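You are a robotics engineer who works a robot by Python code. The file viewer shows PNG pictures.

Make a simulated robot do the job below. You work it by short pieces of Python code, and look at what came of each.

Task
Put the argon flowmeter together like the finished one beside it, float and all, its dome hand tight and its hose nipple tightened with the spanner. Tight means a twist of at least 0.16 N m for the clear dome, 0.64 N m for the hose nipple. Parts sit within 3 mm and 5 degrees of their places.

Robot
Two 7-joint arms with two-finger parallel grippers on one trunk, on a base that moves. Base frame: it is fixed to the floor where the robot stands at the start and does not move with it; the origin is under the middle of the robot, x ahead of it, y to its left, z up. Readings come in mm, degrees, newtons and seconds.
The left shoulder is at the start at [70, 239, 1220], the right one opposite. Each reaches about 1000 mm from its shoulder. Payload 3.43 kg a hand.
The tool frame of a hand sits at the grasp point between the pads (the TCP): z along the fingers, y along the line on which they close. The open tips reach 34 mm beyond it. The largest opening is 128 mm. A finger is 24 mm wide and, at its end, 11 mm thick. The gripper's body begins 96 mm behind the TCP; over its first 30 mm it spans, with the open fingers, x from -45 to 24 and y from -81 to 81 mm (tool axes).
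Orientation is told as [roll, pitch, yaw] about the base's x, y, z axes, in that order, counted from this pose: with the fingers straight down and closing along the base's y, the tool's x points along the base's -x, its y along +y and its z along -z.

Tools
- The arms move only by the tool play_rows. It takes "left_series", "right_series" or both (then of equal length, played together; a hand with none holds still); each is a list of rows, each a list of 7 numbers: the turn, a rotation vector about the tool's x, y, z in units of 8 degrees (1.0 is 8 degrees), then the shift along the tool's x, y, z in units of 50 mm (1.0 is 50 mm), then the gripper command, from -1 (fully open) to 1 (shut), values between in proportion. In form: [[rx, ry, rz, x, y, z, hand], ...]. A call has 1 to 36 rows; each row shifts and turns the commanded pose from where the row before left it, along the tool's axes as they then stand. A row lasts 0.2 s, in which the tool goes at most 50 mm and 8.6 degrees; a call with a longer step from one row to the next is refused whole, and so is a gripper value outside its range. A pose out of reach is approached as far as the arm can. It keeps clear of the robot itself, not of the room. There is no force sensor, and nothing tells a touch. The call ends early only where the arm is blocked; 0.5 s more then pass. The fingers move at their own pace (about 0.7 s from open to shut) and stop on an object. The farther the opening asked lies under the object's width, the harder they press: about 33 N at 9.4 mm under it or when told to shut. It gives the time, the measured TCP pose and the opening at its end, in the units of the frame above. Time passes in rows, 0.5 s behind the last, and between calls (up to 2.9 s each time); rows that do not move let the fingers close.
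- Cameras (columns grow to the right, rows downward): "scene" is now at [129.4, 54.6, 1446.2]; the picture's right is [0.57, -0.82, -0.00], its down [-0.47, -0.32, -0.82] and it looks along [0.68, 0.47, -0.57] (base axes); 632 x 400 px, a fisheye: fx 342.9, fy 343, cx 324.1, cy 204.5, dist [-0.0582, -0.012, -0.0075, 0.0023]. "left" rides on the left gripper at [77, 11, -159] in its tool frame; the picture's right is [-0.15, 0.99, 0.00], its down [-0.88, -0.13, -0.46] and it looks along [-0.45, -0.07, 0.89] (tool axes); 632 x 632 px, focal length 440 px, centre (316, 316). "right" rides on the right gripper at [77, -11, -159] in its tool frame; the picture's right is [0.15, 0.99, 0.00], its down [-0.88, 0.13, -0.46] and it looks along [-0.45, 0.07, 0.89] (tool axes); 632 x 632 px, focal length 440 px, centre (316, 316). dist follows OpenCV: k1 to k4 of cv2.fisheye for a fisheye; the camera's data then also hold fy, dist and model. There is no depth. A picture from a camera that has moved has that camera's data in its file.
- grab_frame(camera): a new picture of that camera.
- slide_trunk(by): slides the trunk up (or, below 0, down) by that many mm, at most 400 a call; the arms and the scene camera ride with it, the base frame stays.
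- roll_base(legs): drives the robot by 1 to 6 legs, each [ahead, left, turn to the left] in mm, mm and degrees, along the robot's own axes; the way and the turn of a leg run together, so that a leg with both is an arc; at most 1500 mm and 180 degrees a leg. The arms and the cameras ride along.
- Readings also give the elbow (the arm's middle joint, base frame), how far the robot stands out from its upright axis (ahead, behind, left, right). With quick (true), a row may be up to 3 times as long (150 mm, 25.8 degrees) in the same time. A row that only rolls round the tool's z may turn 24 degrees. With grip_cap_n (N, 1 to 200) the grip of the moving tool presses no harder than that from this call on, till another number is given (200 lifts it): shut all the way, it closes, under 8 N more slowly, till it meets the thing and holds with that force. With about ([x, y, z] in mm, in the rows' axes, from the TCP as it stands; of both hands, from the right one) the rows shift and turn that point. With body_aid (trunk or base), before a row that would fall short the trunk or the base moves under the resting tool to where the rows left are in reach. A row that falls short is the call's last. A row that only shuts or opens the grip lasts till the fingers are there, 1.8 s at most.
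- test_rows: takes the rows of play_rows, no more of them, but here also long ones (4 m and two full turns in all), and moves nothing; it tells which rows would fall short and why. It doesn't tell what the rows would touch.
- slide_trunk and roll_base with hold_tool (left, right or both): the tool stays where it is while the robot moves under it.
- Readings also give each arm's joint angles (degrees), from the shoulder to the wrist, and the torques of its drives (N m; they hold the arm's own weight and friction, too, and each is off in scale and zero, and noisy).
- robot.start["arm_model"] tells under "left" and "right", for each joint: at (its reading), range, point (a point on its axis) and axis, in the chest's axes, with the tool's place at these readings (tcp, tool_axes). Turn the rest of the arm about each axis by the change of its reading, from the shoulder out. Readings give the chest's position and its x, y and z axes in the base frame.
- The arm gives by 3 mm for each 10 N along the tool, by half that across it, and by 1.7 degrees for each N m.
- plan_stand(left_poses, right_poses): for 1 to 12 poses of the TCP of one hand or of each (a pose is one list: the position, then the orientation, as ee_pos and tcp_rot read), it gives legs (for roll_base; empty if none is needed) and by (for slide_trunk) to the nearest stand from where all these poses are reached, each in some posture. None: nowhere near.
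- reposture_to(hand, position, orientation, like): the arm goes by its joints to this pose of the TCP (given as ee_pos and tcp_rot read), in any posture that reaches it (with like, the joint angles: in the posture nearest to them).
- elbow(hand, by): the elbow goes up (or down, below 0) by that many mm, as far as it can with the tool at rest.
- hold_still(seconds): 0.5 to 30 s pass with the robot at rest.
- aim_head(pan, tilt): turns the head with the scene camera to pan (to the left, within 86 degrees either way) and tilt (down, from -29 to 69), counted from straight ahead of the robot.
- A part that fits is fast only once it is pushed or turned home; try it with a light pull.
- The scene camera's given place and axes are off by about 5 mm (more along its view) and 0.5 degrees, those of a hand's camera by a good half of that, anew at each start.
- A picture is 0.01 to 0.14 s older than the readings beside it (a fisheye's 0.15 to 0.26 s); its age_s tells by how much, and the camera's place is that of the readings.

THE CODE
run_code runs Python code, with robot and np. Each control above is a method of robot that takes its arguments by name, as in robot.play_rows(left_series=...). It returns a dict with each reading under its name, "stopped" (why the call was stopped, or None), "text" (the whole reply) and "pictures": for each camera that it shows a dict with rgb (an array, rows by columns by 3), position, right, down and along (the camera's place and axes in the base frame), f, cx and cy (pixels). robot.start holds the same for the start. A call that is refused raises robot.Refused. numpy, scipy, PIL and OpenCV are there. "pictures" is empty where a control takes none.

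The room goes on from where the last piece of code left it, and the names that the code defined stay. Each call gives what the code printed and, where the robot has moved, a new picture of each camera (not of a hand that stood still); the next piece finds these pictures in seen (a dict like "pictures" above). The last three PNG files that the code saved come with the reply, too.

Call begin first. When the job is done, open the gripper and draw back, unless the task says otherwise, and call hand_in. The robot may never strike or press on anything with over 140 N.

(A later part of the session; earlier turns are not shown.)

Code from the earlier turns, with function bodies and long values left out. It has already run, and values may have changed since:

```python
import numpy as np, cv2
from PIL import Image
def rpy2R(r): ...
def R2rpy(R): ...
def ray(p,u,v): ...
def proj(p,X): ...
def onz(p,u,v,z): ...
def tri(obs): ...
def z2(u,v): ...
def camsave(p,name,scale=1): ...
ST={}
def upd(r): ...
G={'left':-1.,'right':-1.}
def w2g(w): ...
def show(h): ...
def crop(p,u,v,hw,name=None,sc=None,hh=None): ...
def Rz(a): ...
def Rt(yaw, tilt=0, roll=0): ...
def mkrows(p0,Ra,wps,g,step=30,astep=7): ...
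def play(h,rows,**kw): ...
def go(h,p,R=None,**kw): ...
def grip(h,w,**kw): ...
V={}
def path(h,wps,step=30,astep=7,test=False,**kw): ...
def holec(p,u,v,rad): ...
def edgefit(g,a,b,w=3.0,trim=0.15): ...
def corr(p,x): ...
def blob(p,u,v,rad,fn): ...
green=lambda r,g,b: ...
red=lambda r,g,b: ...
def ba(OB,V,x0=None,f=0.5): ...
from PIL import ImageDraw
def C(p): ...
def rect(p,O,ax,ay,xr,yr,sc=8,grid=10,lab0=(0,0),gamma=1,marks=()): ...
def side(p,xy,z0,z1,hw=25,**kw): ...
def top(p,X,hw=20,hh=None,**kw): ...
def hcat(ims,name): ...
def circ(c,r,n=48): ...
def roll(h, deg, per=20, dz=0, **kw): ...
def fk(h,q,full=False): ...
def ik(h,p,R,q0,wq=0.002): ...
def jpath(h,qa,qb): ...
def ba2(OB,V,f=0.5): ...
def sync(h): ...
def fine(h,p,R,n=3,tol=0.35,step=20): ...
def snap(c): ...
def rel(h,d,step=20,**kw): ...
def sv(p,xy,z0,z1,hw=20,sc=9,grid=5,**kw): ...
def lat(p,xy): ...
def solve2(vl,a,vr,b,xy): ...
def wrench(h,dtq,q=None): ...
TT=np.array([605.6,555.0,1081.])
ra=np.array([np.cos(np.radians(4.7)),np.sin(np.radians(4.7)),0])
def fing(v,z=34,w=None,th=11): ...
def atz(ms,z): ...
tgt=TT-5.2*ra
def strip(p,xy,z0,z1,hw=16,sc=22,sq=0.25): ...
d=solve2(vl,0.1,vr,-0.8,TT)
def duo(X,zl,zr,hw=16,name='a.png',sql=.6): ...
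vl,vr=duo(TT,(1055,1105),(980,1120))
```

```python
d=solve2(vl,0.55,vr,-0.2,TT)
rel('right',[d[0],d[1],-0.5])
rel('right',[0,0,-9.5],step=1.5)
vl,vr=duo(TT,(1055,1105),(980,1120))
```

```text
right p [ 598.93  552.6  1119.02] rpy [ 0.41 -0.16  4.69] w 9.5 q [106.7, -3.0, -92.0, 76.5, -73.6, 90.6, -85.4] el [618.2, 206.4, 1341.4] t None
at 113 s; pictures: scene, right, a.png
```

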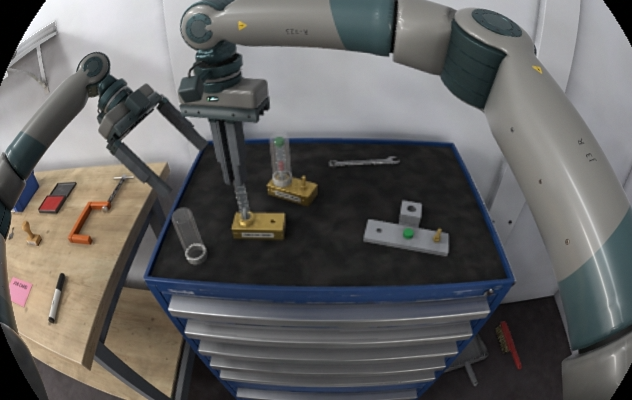

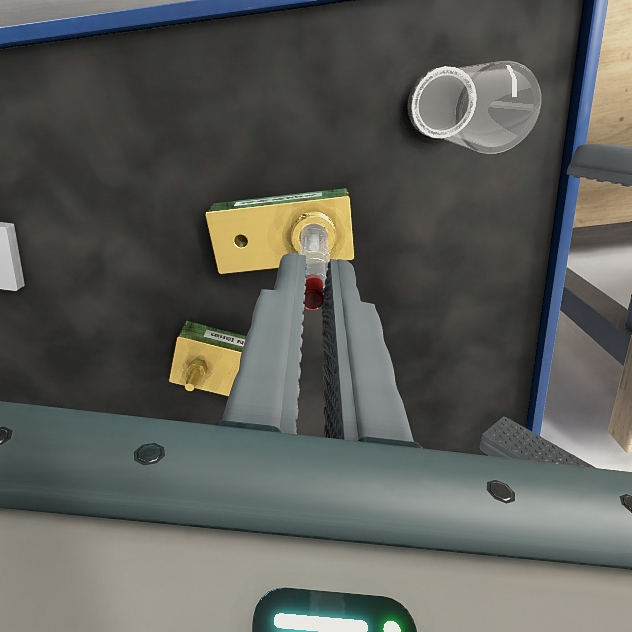

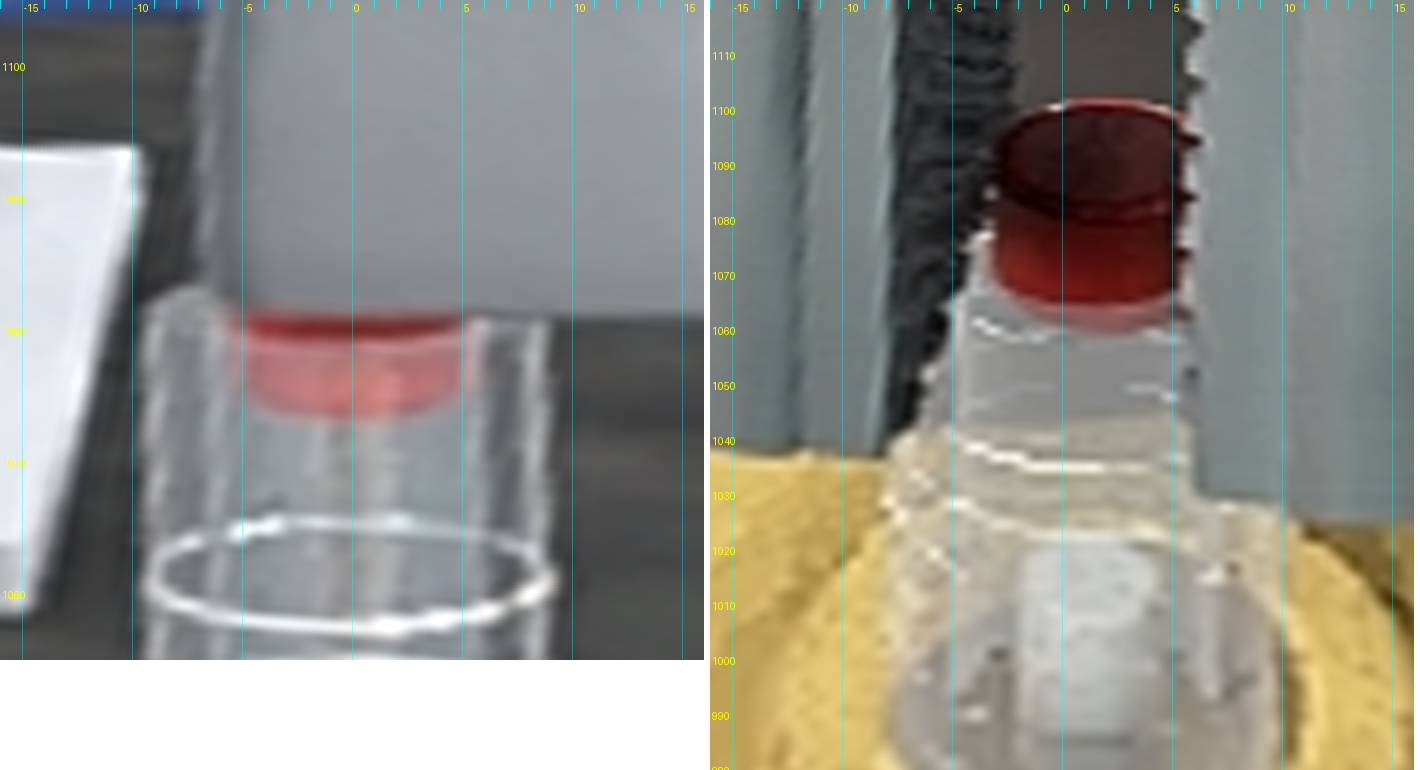

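```python
rel('right',[0,0,-1.8],step=1)
grip('right',15)
robot.hold_still(seconds=0.6)
vl=snap('left');a=sv(vl,TT,980,1100,16,sc=8)
grip('right',34)
rel('right',[0,0,35],step=12)
vl=snap('left');vr=snap('right')
hcat([a,sv(vl,TT,980,1100,16,sc=8),sv(V['r3'],[735.4,540.4],980,1100,16,sc=8)],'a.png')
```

```text
at 117 s; pictures: scene, right, a.png
```

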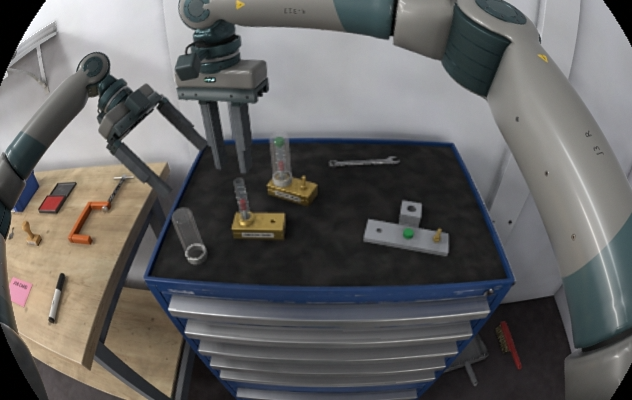

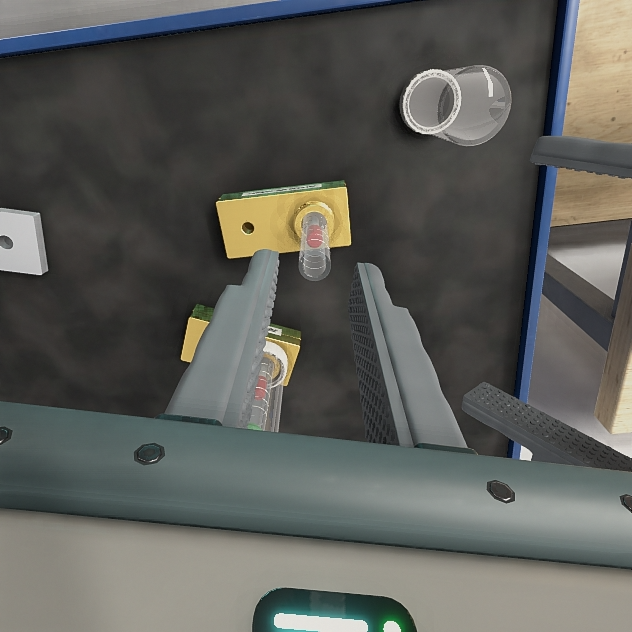

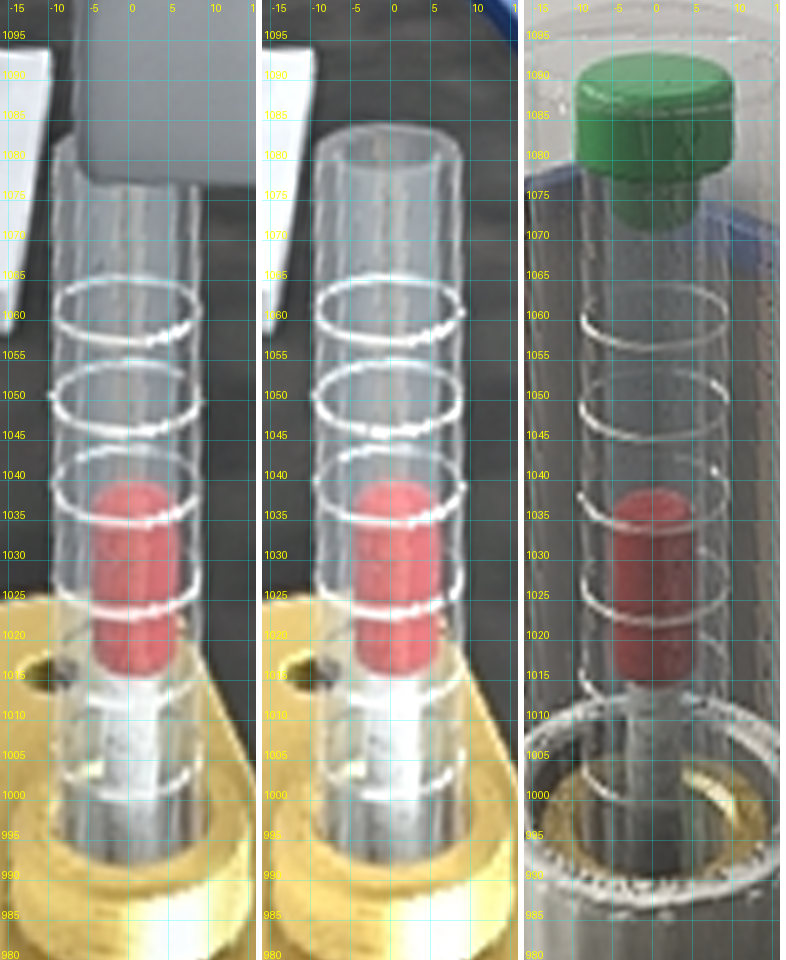

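```python
CAP=np.array([686.6,264.4,979.5])
G['right']=w2g(36)
path('right',[([630,430,1160],Rt(4.7)),([CAP[0],CAP[1],1080],Rt(4.7)),([CAP[0],CAP[1],1022],Rt(4.7),15)],step=30)
vr=snap('right');show('right')
hcat([top(vr,CAP,30,sc=12,grid=5,marks=[circ(CAP,9.5),[vr['tp'][0],vr['tp'][1],CAP[2]]]+atz(fing(vr),CAP[2]))],'a.png')
```

```text
right p [ 686.21  265.81 1022.04] rpy [ 0.06 -0.03  4.73] w 35.7 q [100.0, 36.8, -97.2, 110.5, -83.1, 85.9, -91.6] el [665.9, -74.7, 1278.8] t None
at 121 s; pictures: scene, right, a.png
```

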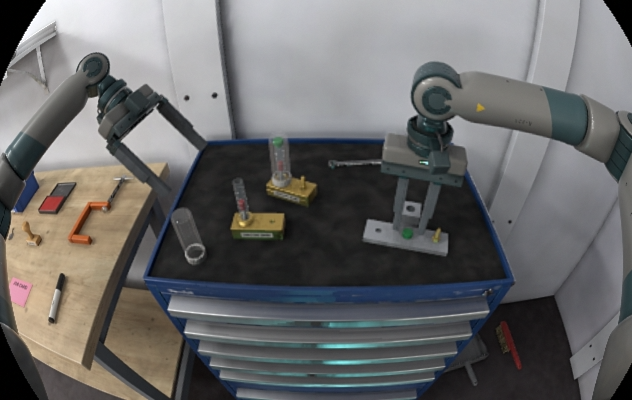

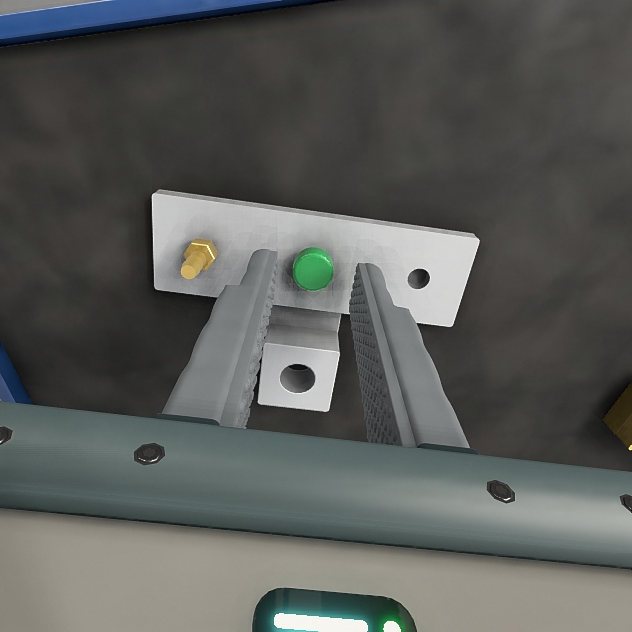

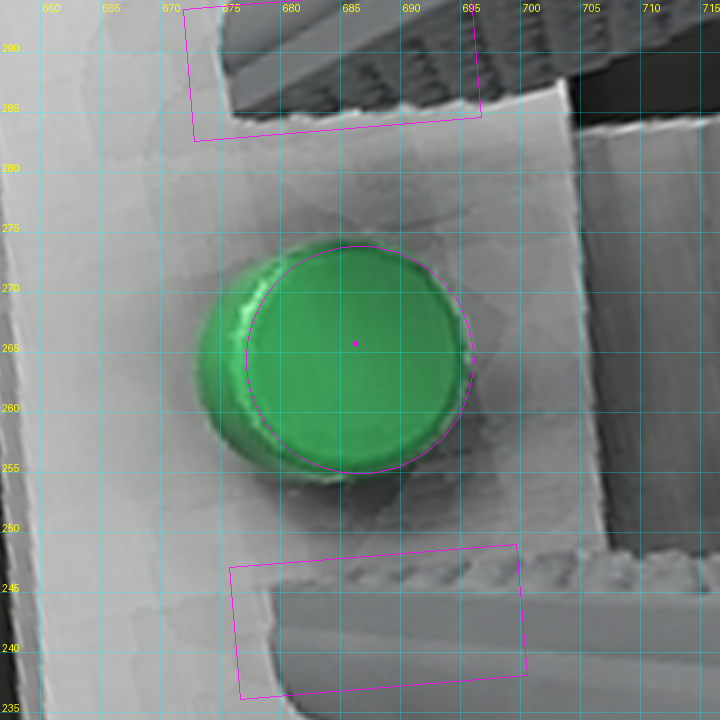

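```python
rel('right',[0,-1.3,-8],step=4)
rel('right',[0,0,-8.6],step=3)
vr=snap('right');show('right')
a=top(vr,CAP,25,sc=10,grid=5,marks=[[vr['tp'][0],vr['tp'][1],CAP[2]]]+atz(fing(vr),CAP[2]))
r=grip('right',0,grip_cap_n=14); print(r['right_grip_width'])
robot.hold_still(seconds=0.5)
v=snap('right');show('right')
rel('right',[0,0,12],step=3);rel('right',[0,0,40],step=15)
v2=snap('right');show('right')
hcat([a,crop(v,316,280,50,sc=5),crop(v2,316,280,50,sc=5)],'a.png')
```

```text
right p [ 688.1   263.59 1004.22] rpy [ 0.11 -0.08  4.72] w 35.7 q [98.4, 36.9, -97.8, 110.7, -84.9, 84.9, -91.6] el [668.1, -76.4, 1268.5] t None
19.3
right p [ 688.24  264.5  1005.02] rpy [-0.11  0.1   4.7 ] w 19.3 q [98.4, 36.7, -97.8, 110.3, -84.7, 85.1, -91.8] el [668.8, -76.3, 1267.2] t None
right p [ 686.93  263.92 1057.7 ] rpy [-0.1   0.08  4.73] w 19.3 q [102.8, 36.8, -95.8, 109.6, -79.8, 88.4, -92.5] el [664.2, -76.6, 1299.8] t None
at 127 s; pictures: scene, right, a.png
```

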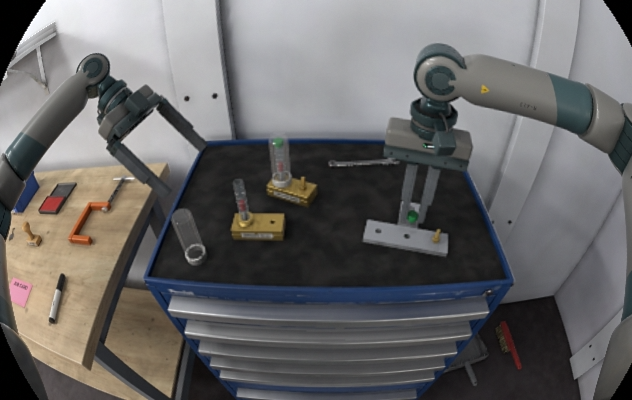

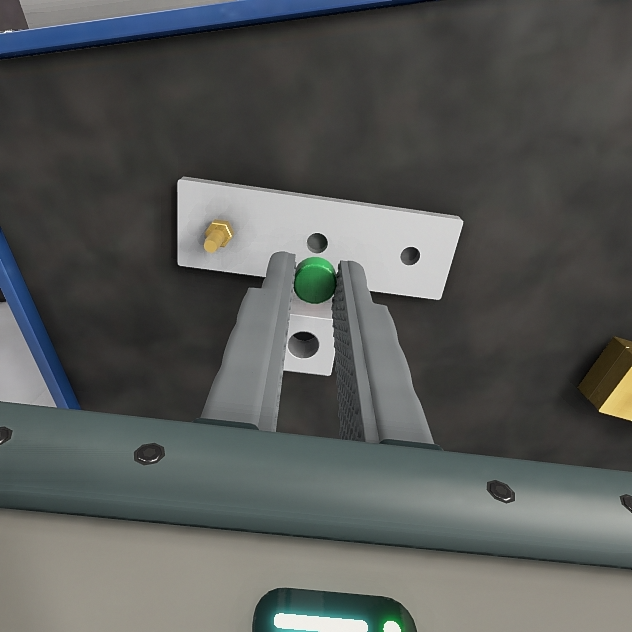

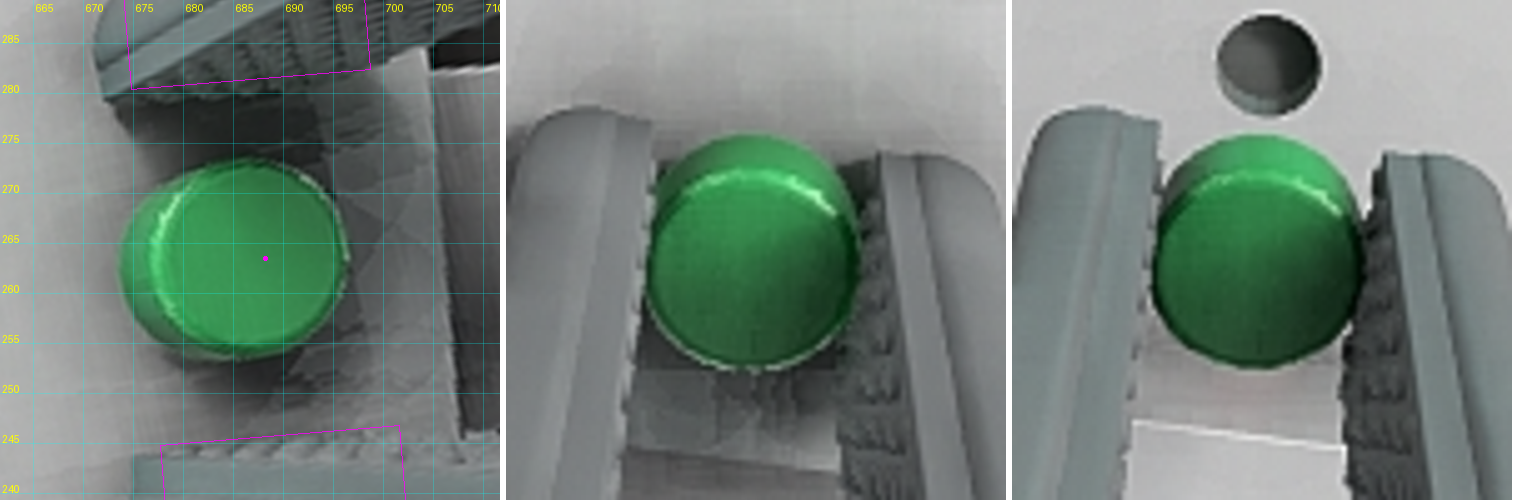

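```python
tgt=TT+1.6*ra
path('right',[([680,300,1150],Rt(4.7)),([630,430,1165],Rt(4.7)),([tgt[0],tgt[1],1160],Rt(4.7)),([tgt[0],tgt[1],1131],Rt(4.7),8)],step=25)
vl,vr=duo(TT,(1055,1115),(980,1130))
```

```text
right p [ 607.54  555.69 1130.74] rpy [ 0.36 -0.18  4.69] w 19.3 q [107.9, -3.5, -92.1, 73.5, -72.3, 91.6, -87.6] el [610.4, 211.9, 1348.4] t None
at 132 s; pictures: scene, right, a.png
```

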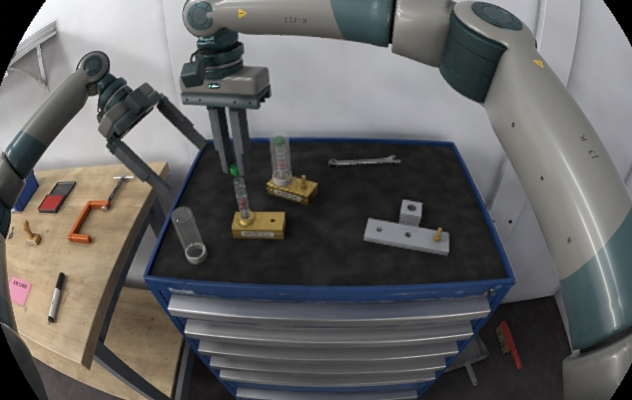

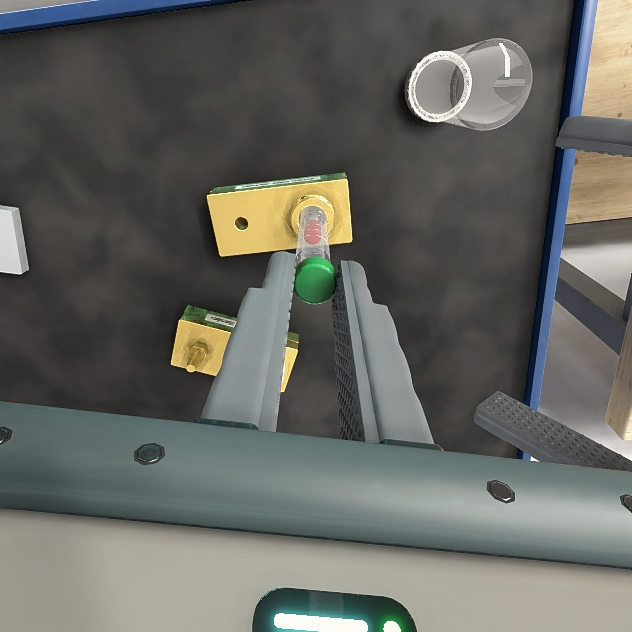

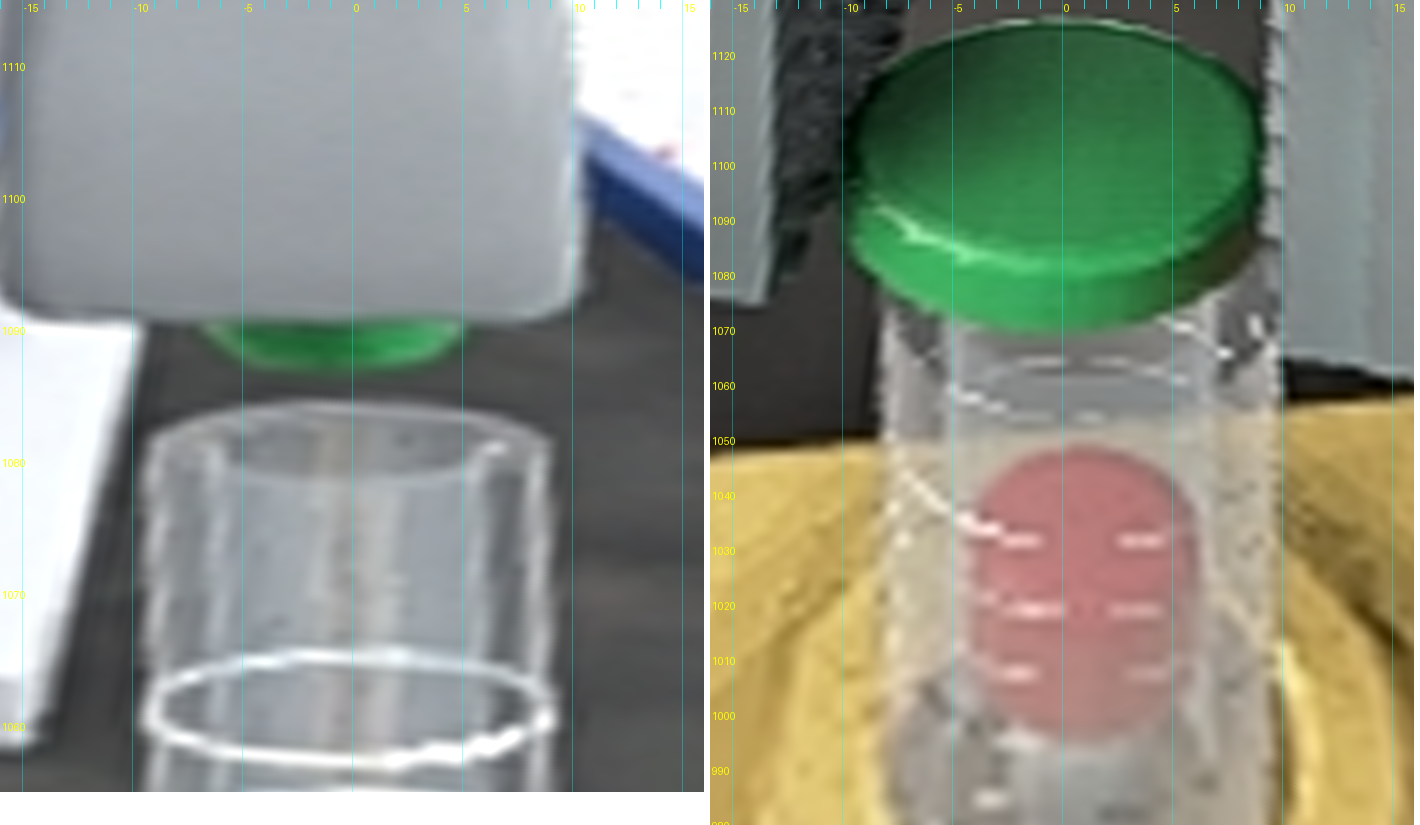

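```python
d=solve2(vl,0.6,vr,1.1,TT)
rel('right',[d[0],d[1],-5],step=2)
vl,vr=duo(TT,(1055,1115),(980,1130));print(ST['right']['tq'])
```

```text
right p [ 607.15  554.79 1125.15] rpy [ 0.3  -0.12  4.69] w 19.3 q [107.6, -3.3, -92.3, 74.1, -72.6, 91.2, -87.3] el [614.3, 211.1, 1344.1] t None
[17.79, 6.32, 7.22, -2.84, -0.15, 0.1, -0.07]
at 133 s; pictures: scene, right, a.png
```

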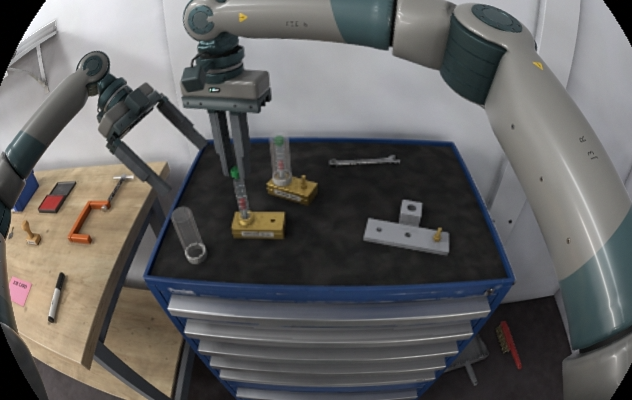

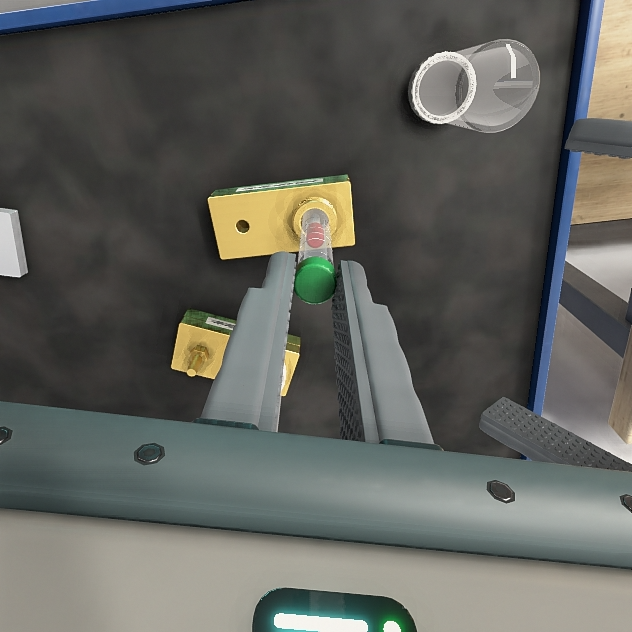

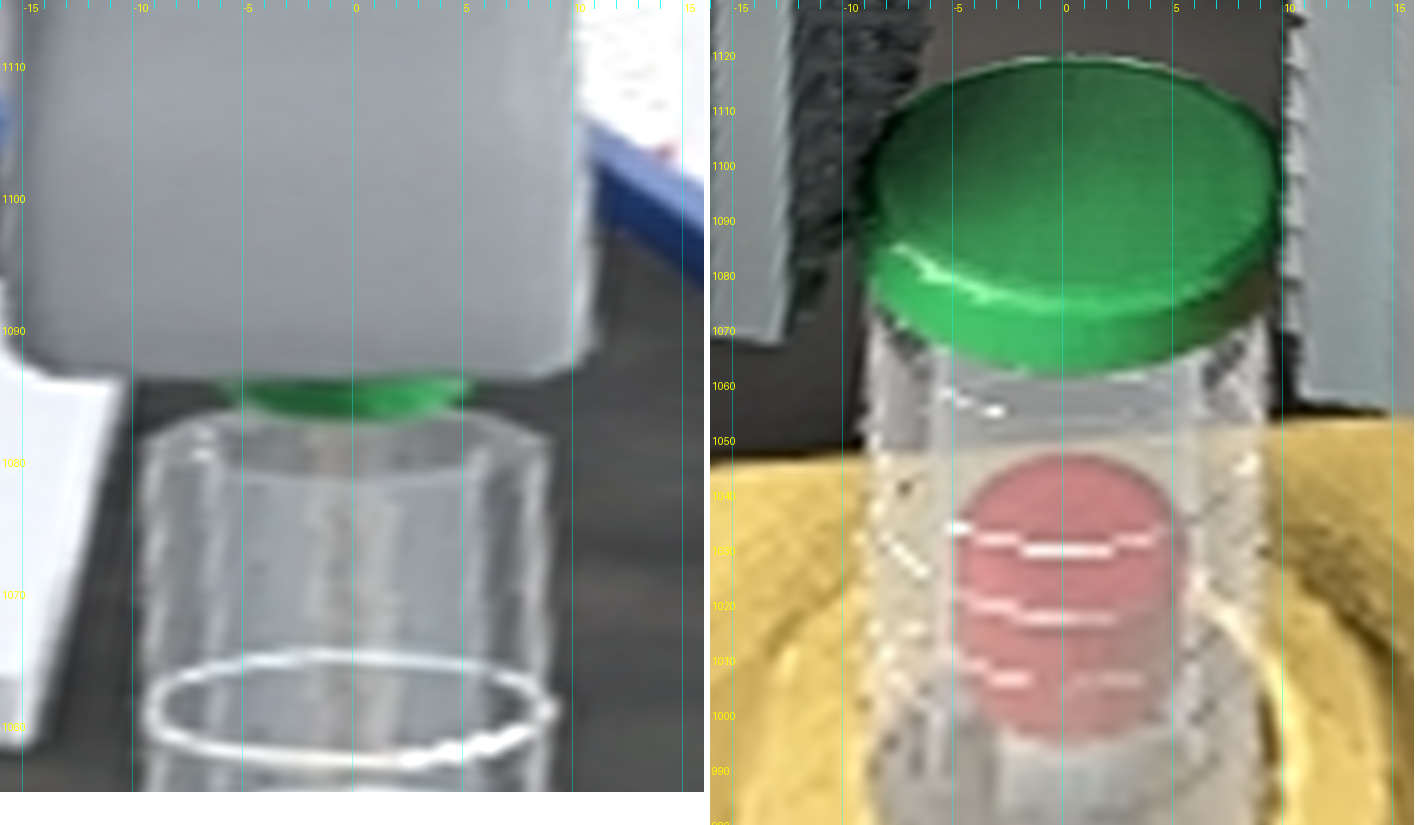

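```python
tq0=np.array(ST['right']['tq'])
d=solve2(vl,0.0,vr,-0.15,TT);rel('right',[d[0],d[1],-1])
for i in range(5):
    r=rel('right',[0,0,-2],step=1);vr=snap('right')
    F=wrench('right',np.array(r['right_joint torques'])-tq0)
    print(ST['right']['p'],'F',F)
    if F[2]>5: break
vl,vr=duo(TT,(1055,1115),(980,1130))
```

```text
[ 607.8   555.9  1123.52] F [ 0.27 -0.65  0.04]
[ 607.17  555.15 1121.19] F [ 0.51 -0.1  -0.58]
[ 608.05  555.15 1118.23] F [ 0.7  -0.25 -0.17]
[ 607.2   554.84 1116.39] F [ 0.72 -0.32 -0.52]
[ 608.25  555.15 1115.04] F [ 0.89 -0.16 -0.36]
right p [ 608.48  555.03 1115.05] rpy [ 0.3  -0.14  4.63] w 19.3 q [106.8, -3.2, -92.8, 74.7, -73.2, 90.5, -87.0] el [615.7, 209.1, 1339.9] t None
at 137 s; pictures: scene, right, a.png
```

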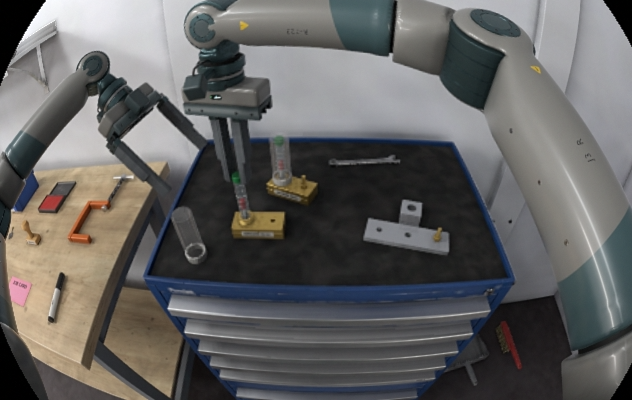

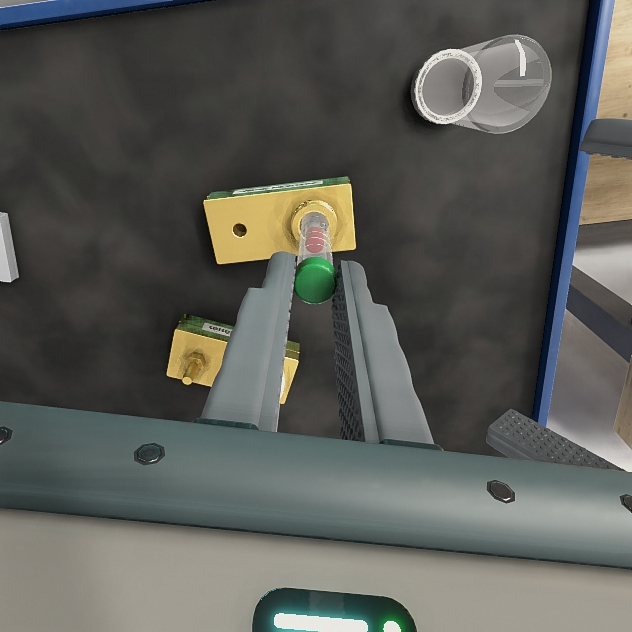

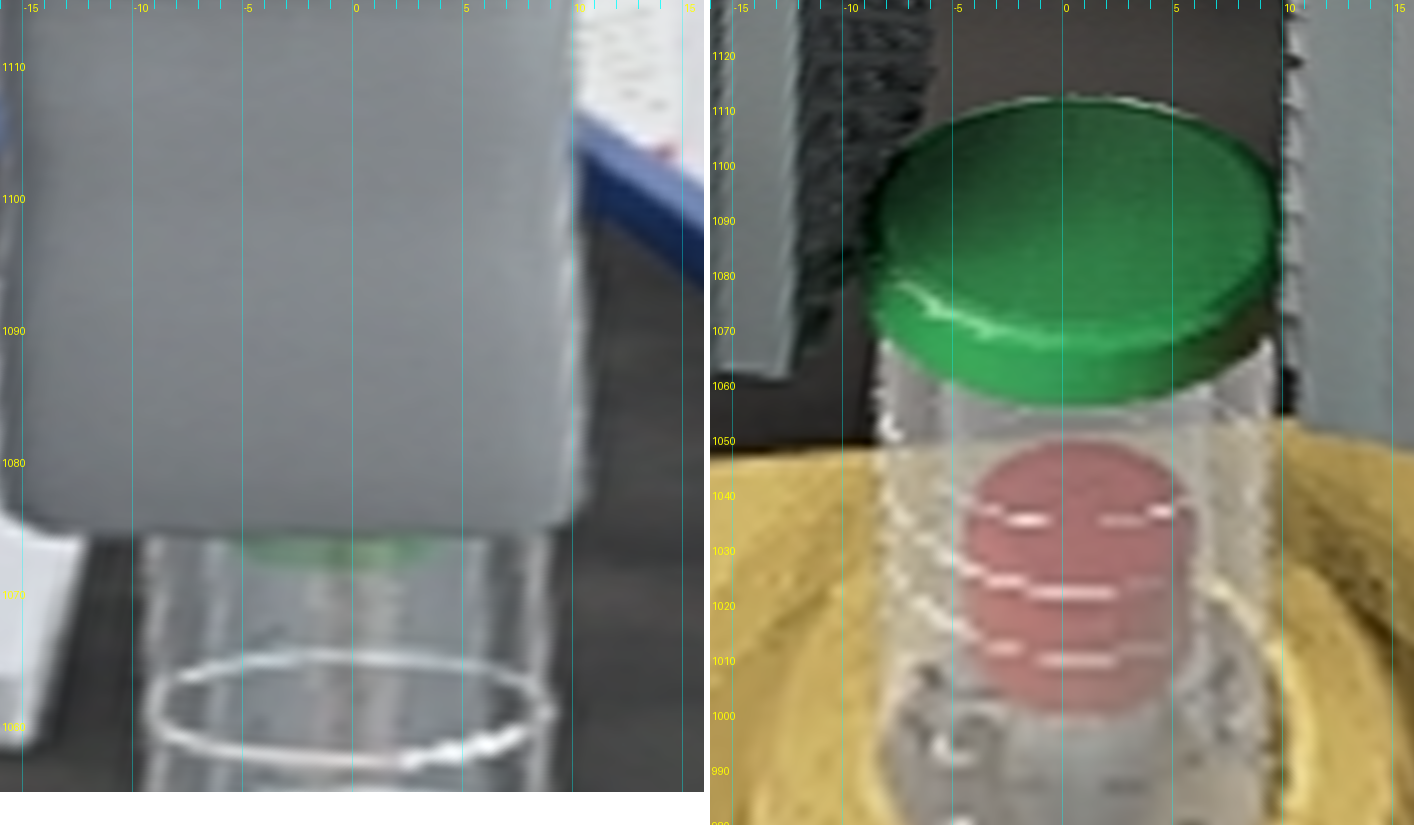

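```python
for i in range(4):
    r=rel('right',[0,0,-1.5],step=1);vr=snap('right')
    F=wrench('right',np.array(r['right_joint torques'])-tq0)
    print(ST['right']['p'],'F',F)
    if F[2]>6: break
rel('right',[0,0,1.5*(i+1)-0.5],step=2)
grip('right',40)
rel('right',[0,0,40],step=12)
vl=snap('left');vr=snap('right');show('right')
hcat([sv(vl,TT,980,1100,16,sc=8),sv(V['r3'],[735.4,540.4],980,1100,16,sc=8)],'a.png')
```

```text
[ 607.38  554.68 1114.79] F [1.2  0.13 2.72]
[ 607.32  554.71 1114.71] F [ 0.98 -0.07  4.4 ]
[ 607.49  554.92 1114.71] F [ 1.1  -0.52  5.98]
[ 607.54  554.31 1115.1 ] F [1.55 0.44 7.26]
right p [ 606.55  555.64 1153.24] rpy [ 0.25 -0.09  4.66] w 39.9 q [109.7, -3.7, -91.4, 72.2, -70.8, 93.0, -88.4] el [606.6, 213.8, 1361.8] t None
at 142 s; pictures: scene, right, a.png
```

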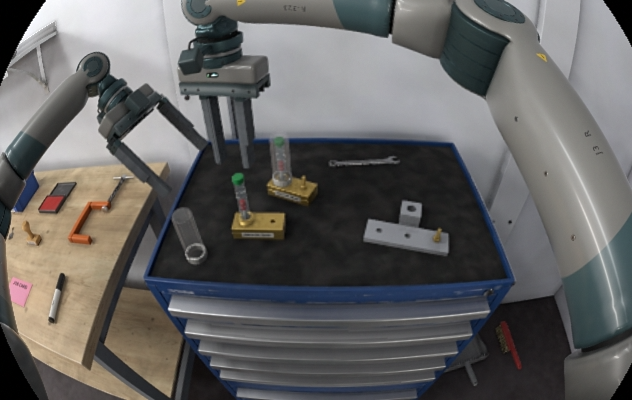

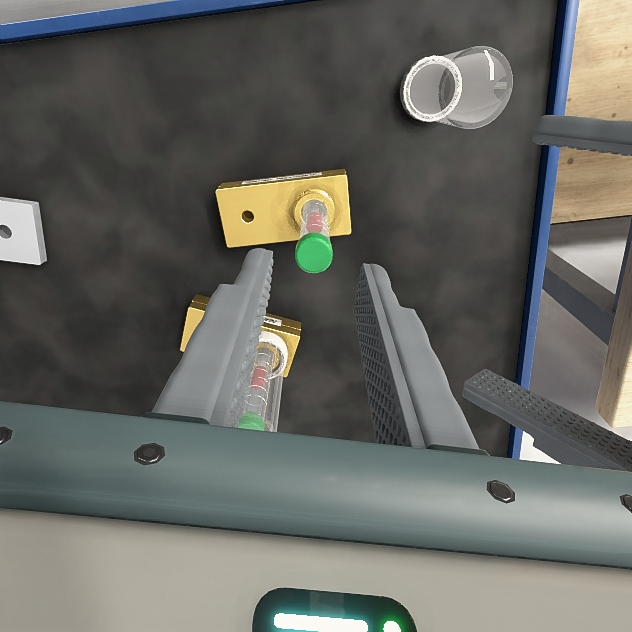

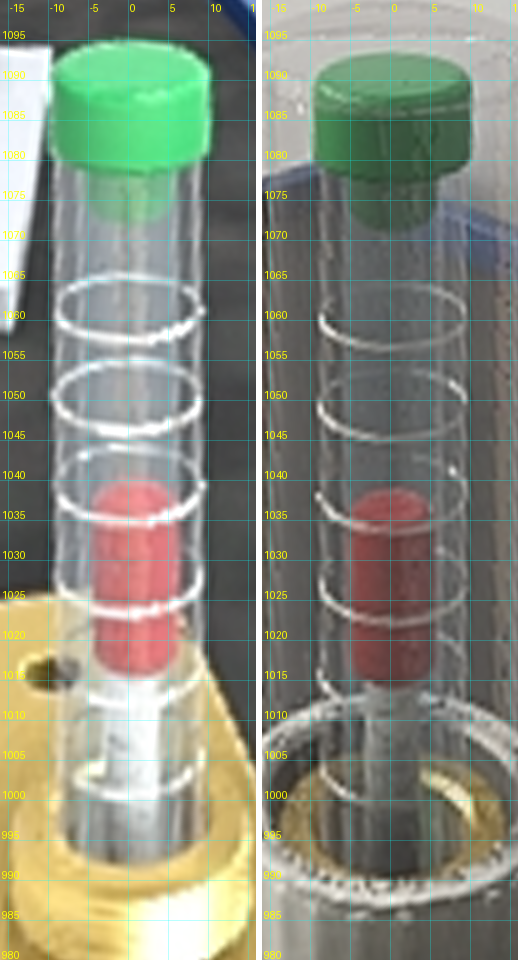

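```python
NIP=np.array([691.3,209.5,999.5])
G['right']=w2g(26)
path('right',[([630,430,1165],Rt(4.7)),([NIP[0],NIP[1],1090],Rt(4.7)),([NIP[0],NIP[1],1040],Rt(4.7),15)],step=30)
vr=snap('right');show('right')
snap('left');go('left',[640,650,1115],Rt(-97,42),step=15);vl=snap('left');show('left')
hcat([top(vr,NIP,20,sc=16,grid=5,marks=[circ(NIP,3.5),[vr['tp'][0],vr['tp'][1],NIP[2]]]+atz(fing(vr),NIP[2])),top(vr,[NIP[0],NIP[1],977.5],20,sc=16,grid=5,marks=[circ([NIP[0],NIP[1],977.5],7.5)])],'a.png')
```

```text
right p [ 692.81  208.17 1042.09] rpy [-0.4   0.02  4.68] w 26.3 q [102.5, 44.2, -96.7, 113.9, -81.2, 88.5, -95.6] el [649.3, -128.5, 1286.9] t None
left p [ 638.93  649.82 1112.87] rpy [  0.19 -41.86 -97.42] w 127.9 q [85.7, 40.4, -70.5, 71.7, 123.7, -99.1, -78.6] el [327.9, 825.2, 1213.3] t None
at 148 s; pictures: scene, right, left, a.png
```

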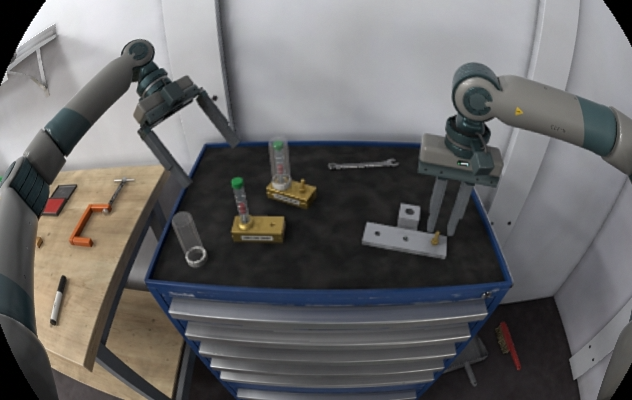

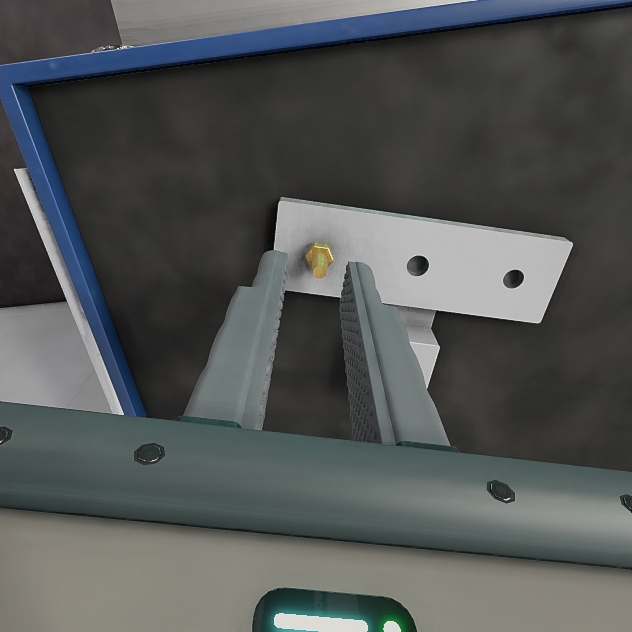

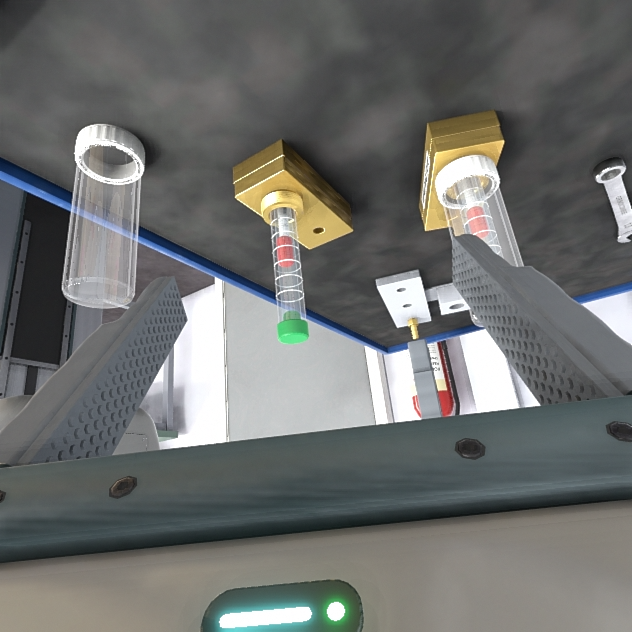

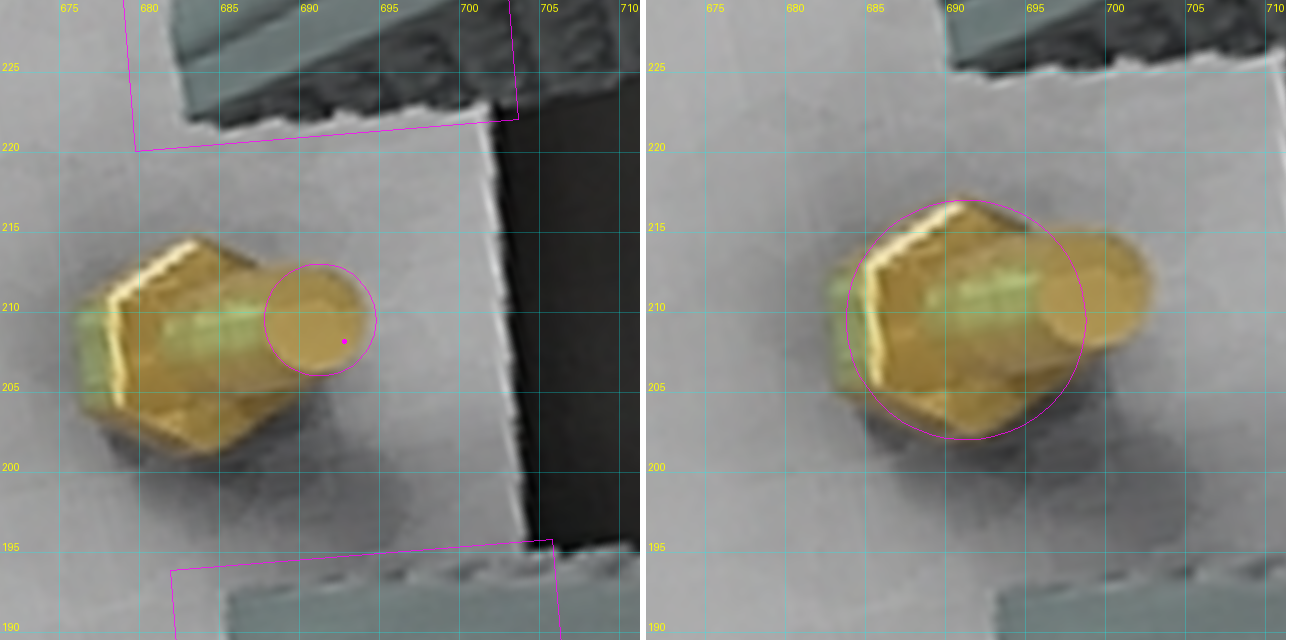

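```python
snap('right')
go('right',[691.0,209.6,1016],Rt(4.7),step=6)
vr=snap('right');show('right')
def axis_mark(v,z):
    a=v['tR'][:,2];return v['tp']+a*(z-v['tp'][2])/a[2]
hcat([top(vr,NIP,15,sc=20,grid=5,marks=[circ(axis_mark(vr,999),3.5)]),top(vr,[NIP[0],NIP[1],977.5],15,sc=20,grid=5,marks=[circ(axis_mark(vr,977.5),7.5)])],'a.png')
```

```text
right p [ 691.44  210.37 1016.44] rpy [0.03 0.23 4.71] w 26.3 q [99.6, 44.3, -97.6, 114.6, -84.1, 86.1, -95.0] el [650.7, -132.8, 1274.4] t None
at 149 s; pictures: scene, right, a.png
```

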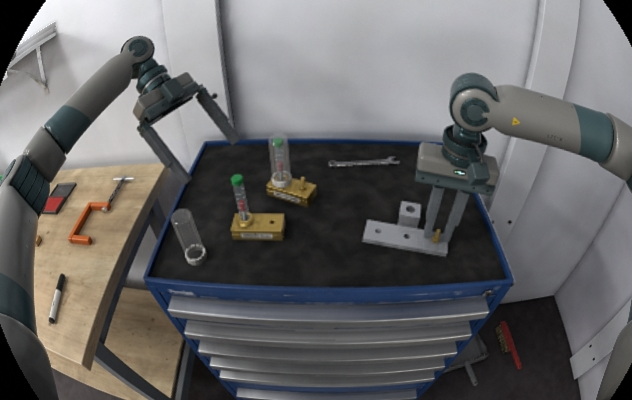

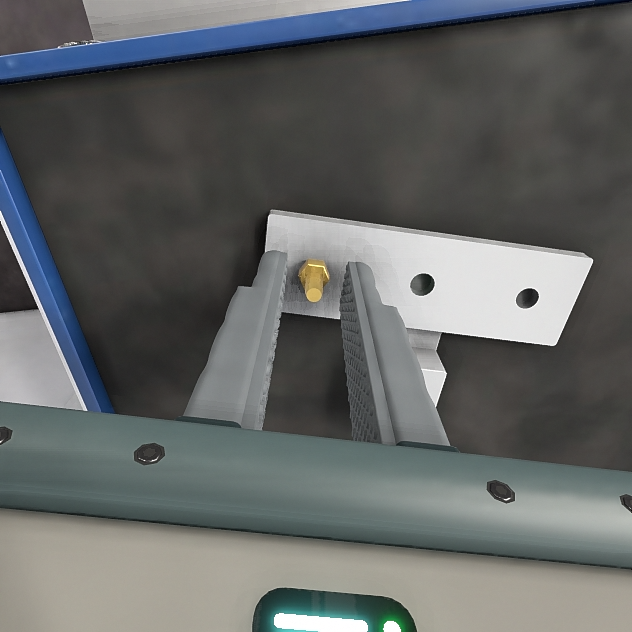

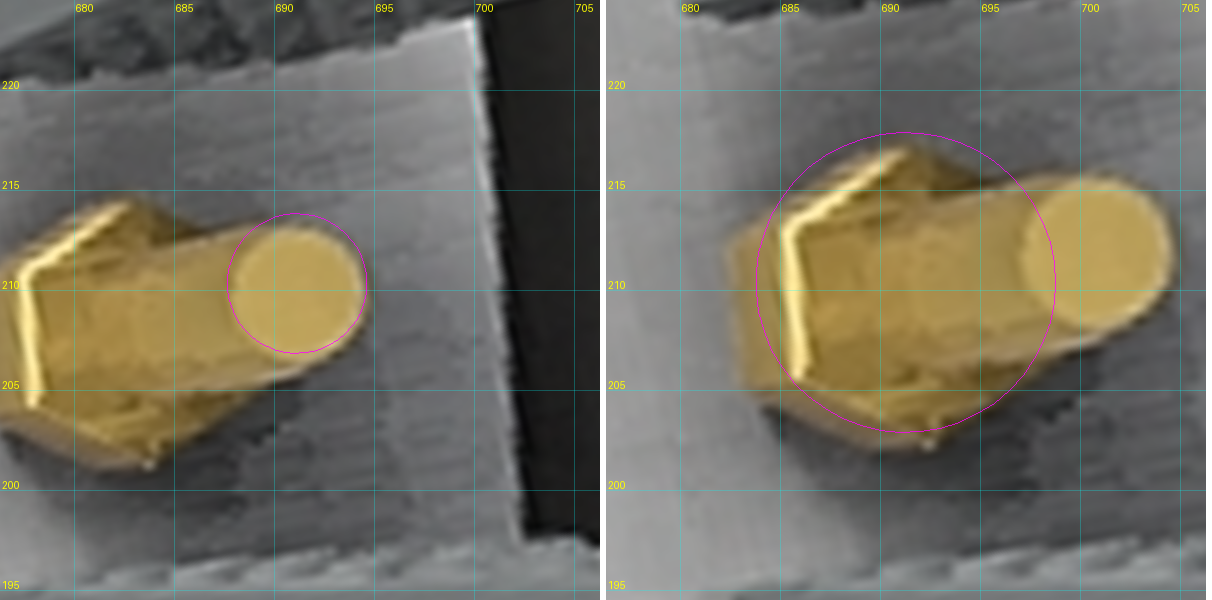

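```python
rel('right',[0.1,-0.5,-1.5])
r=grip('right',0,grip_cap_n=18); print(r['right_grip_width'])
robot.hold_still(seconds=0.5)
v=snap('right');show('right');V['ng']=v
rel('right',[0,0,14],step=3);rel('right',[0,0,40],step=15)
v2=snap('right');show('right')
hcat([crop(v,316,280,50,sc=6),crop(v2,316,280,50,sc=6)],'b.png')
BH=np.array([622.0,507.8,985.2])
path('right',[([660,330,1110],Rt(4.7)),([630,450,1110],Rt(19)),([BH[0],BH[1],1090],Rt(19)),([BH[0],BH[1],1048],Rt(19),10)],step=25)
vl,vr=duo(BH,(972,1025),(940,1060))
```

```text
6.1
right p [ 690.79  209.94 1014.8 ] rpy [0.1  0.23 4.66] w 6.1 q [99.4, 44.4, -97.6, 114.7, -84.3, 86.1, -95.0] el [650.7, -129.0, 1271.3] t None
right p [ 689.98  209.86 1068.07] rpy [0.04 0.21 4.71] w 6.1 q [103.5, 44.1, -94.4, 113.4, -79.2, 90.5, -95.6] el [648.2, -127.1, 1297.2] t None
right p [ 622.98  508.49 1049.42] rpy [ 0.2  -0.16 19.01] w 6.1 q [100.4, 3.9, -94.0, 85.2, -79.8, 87.3, -98.3] el [648.4, 163.7, 1294.6] t None
at 158 s; pictures: scene, right, b.png, a.png
```

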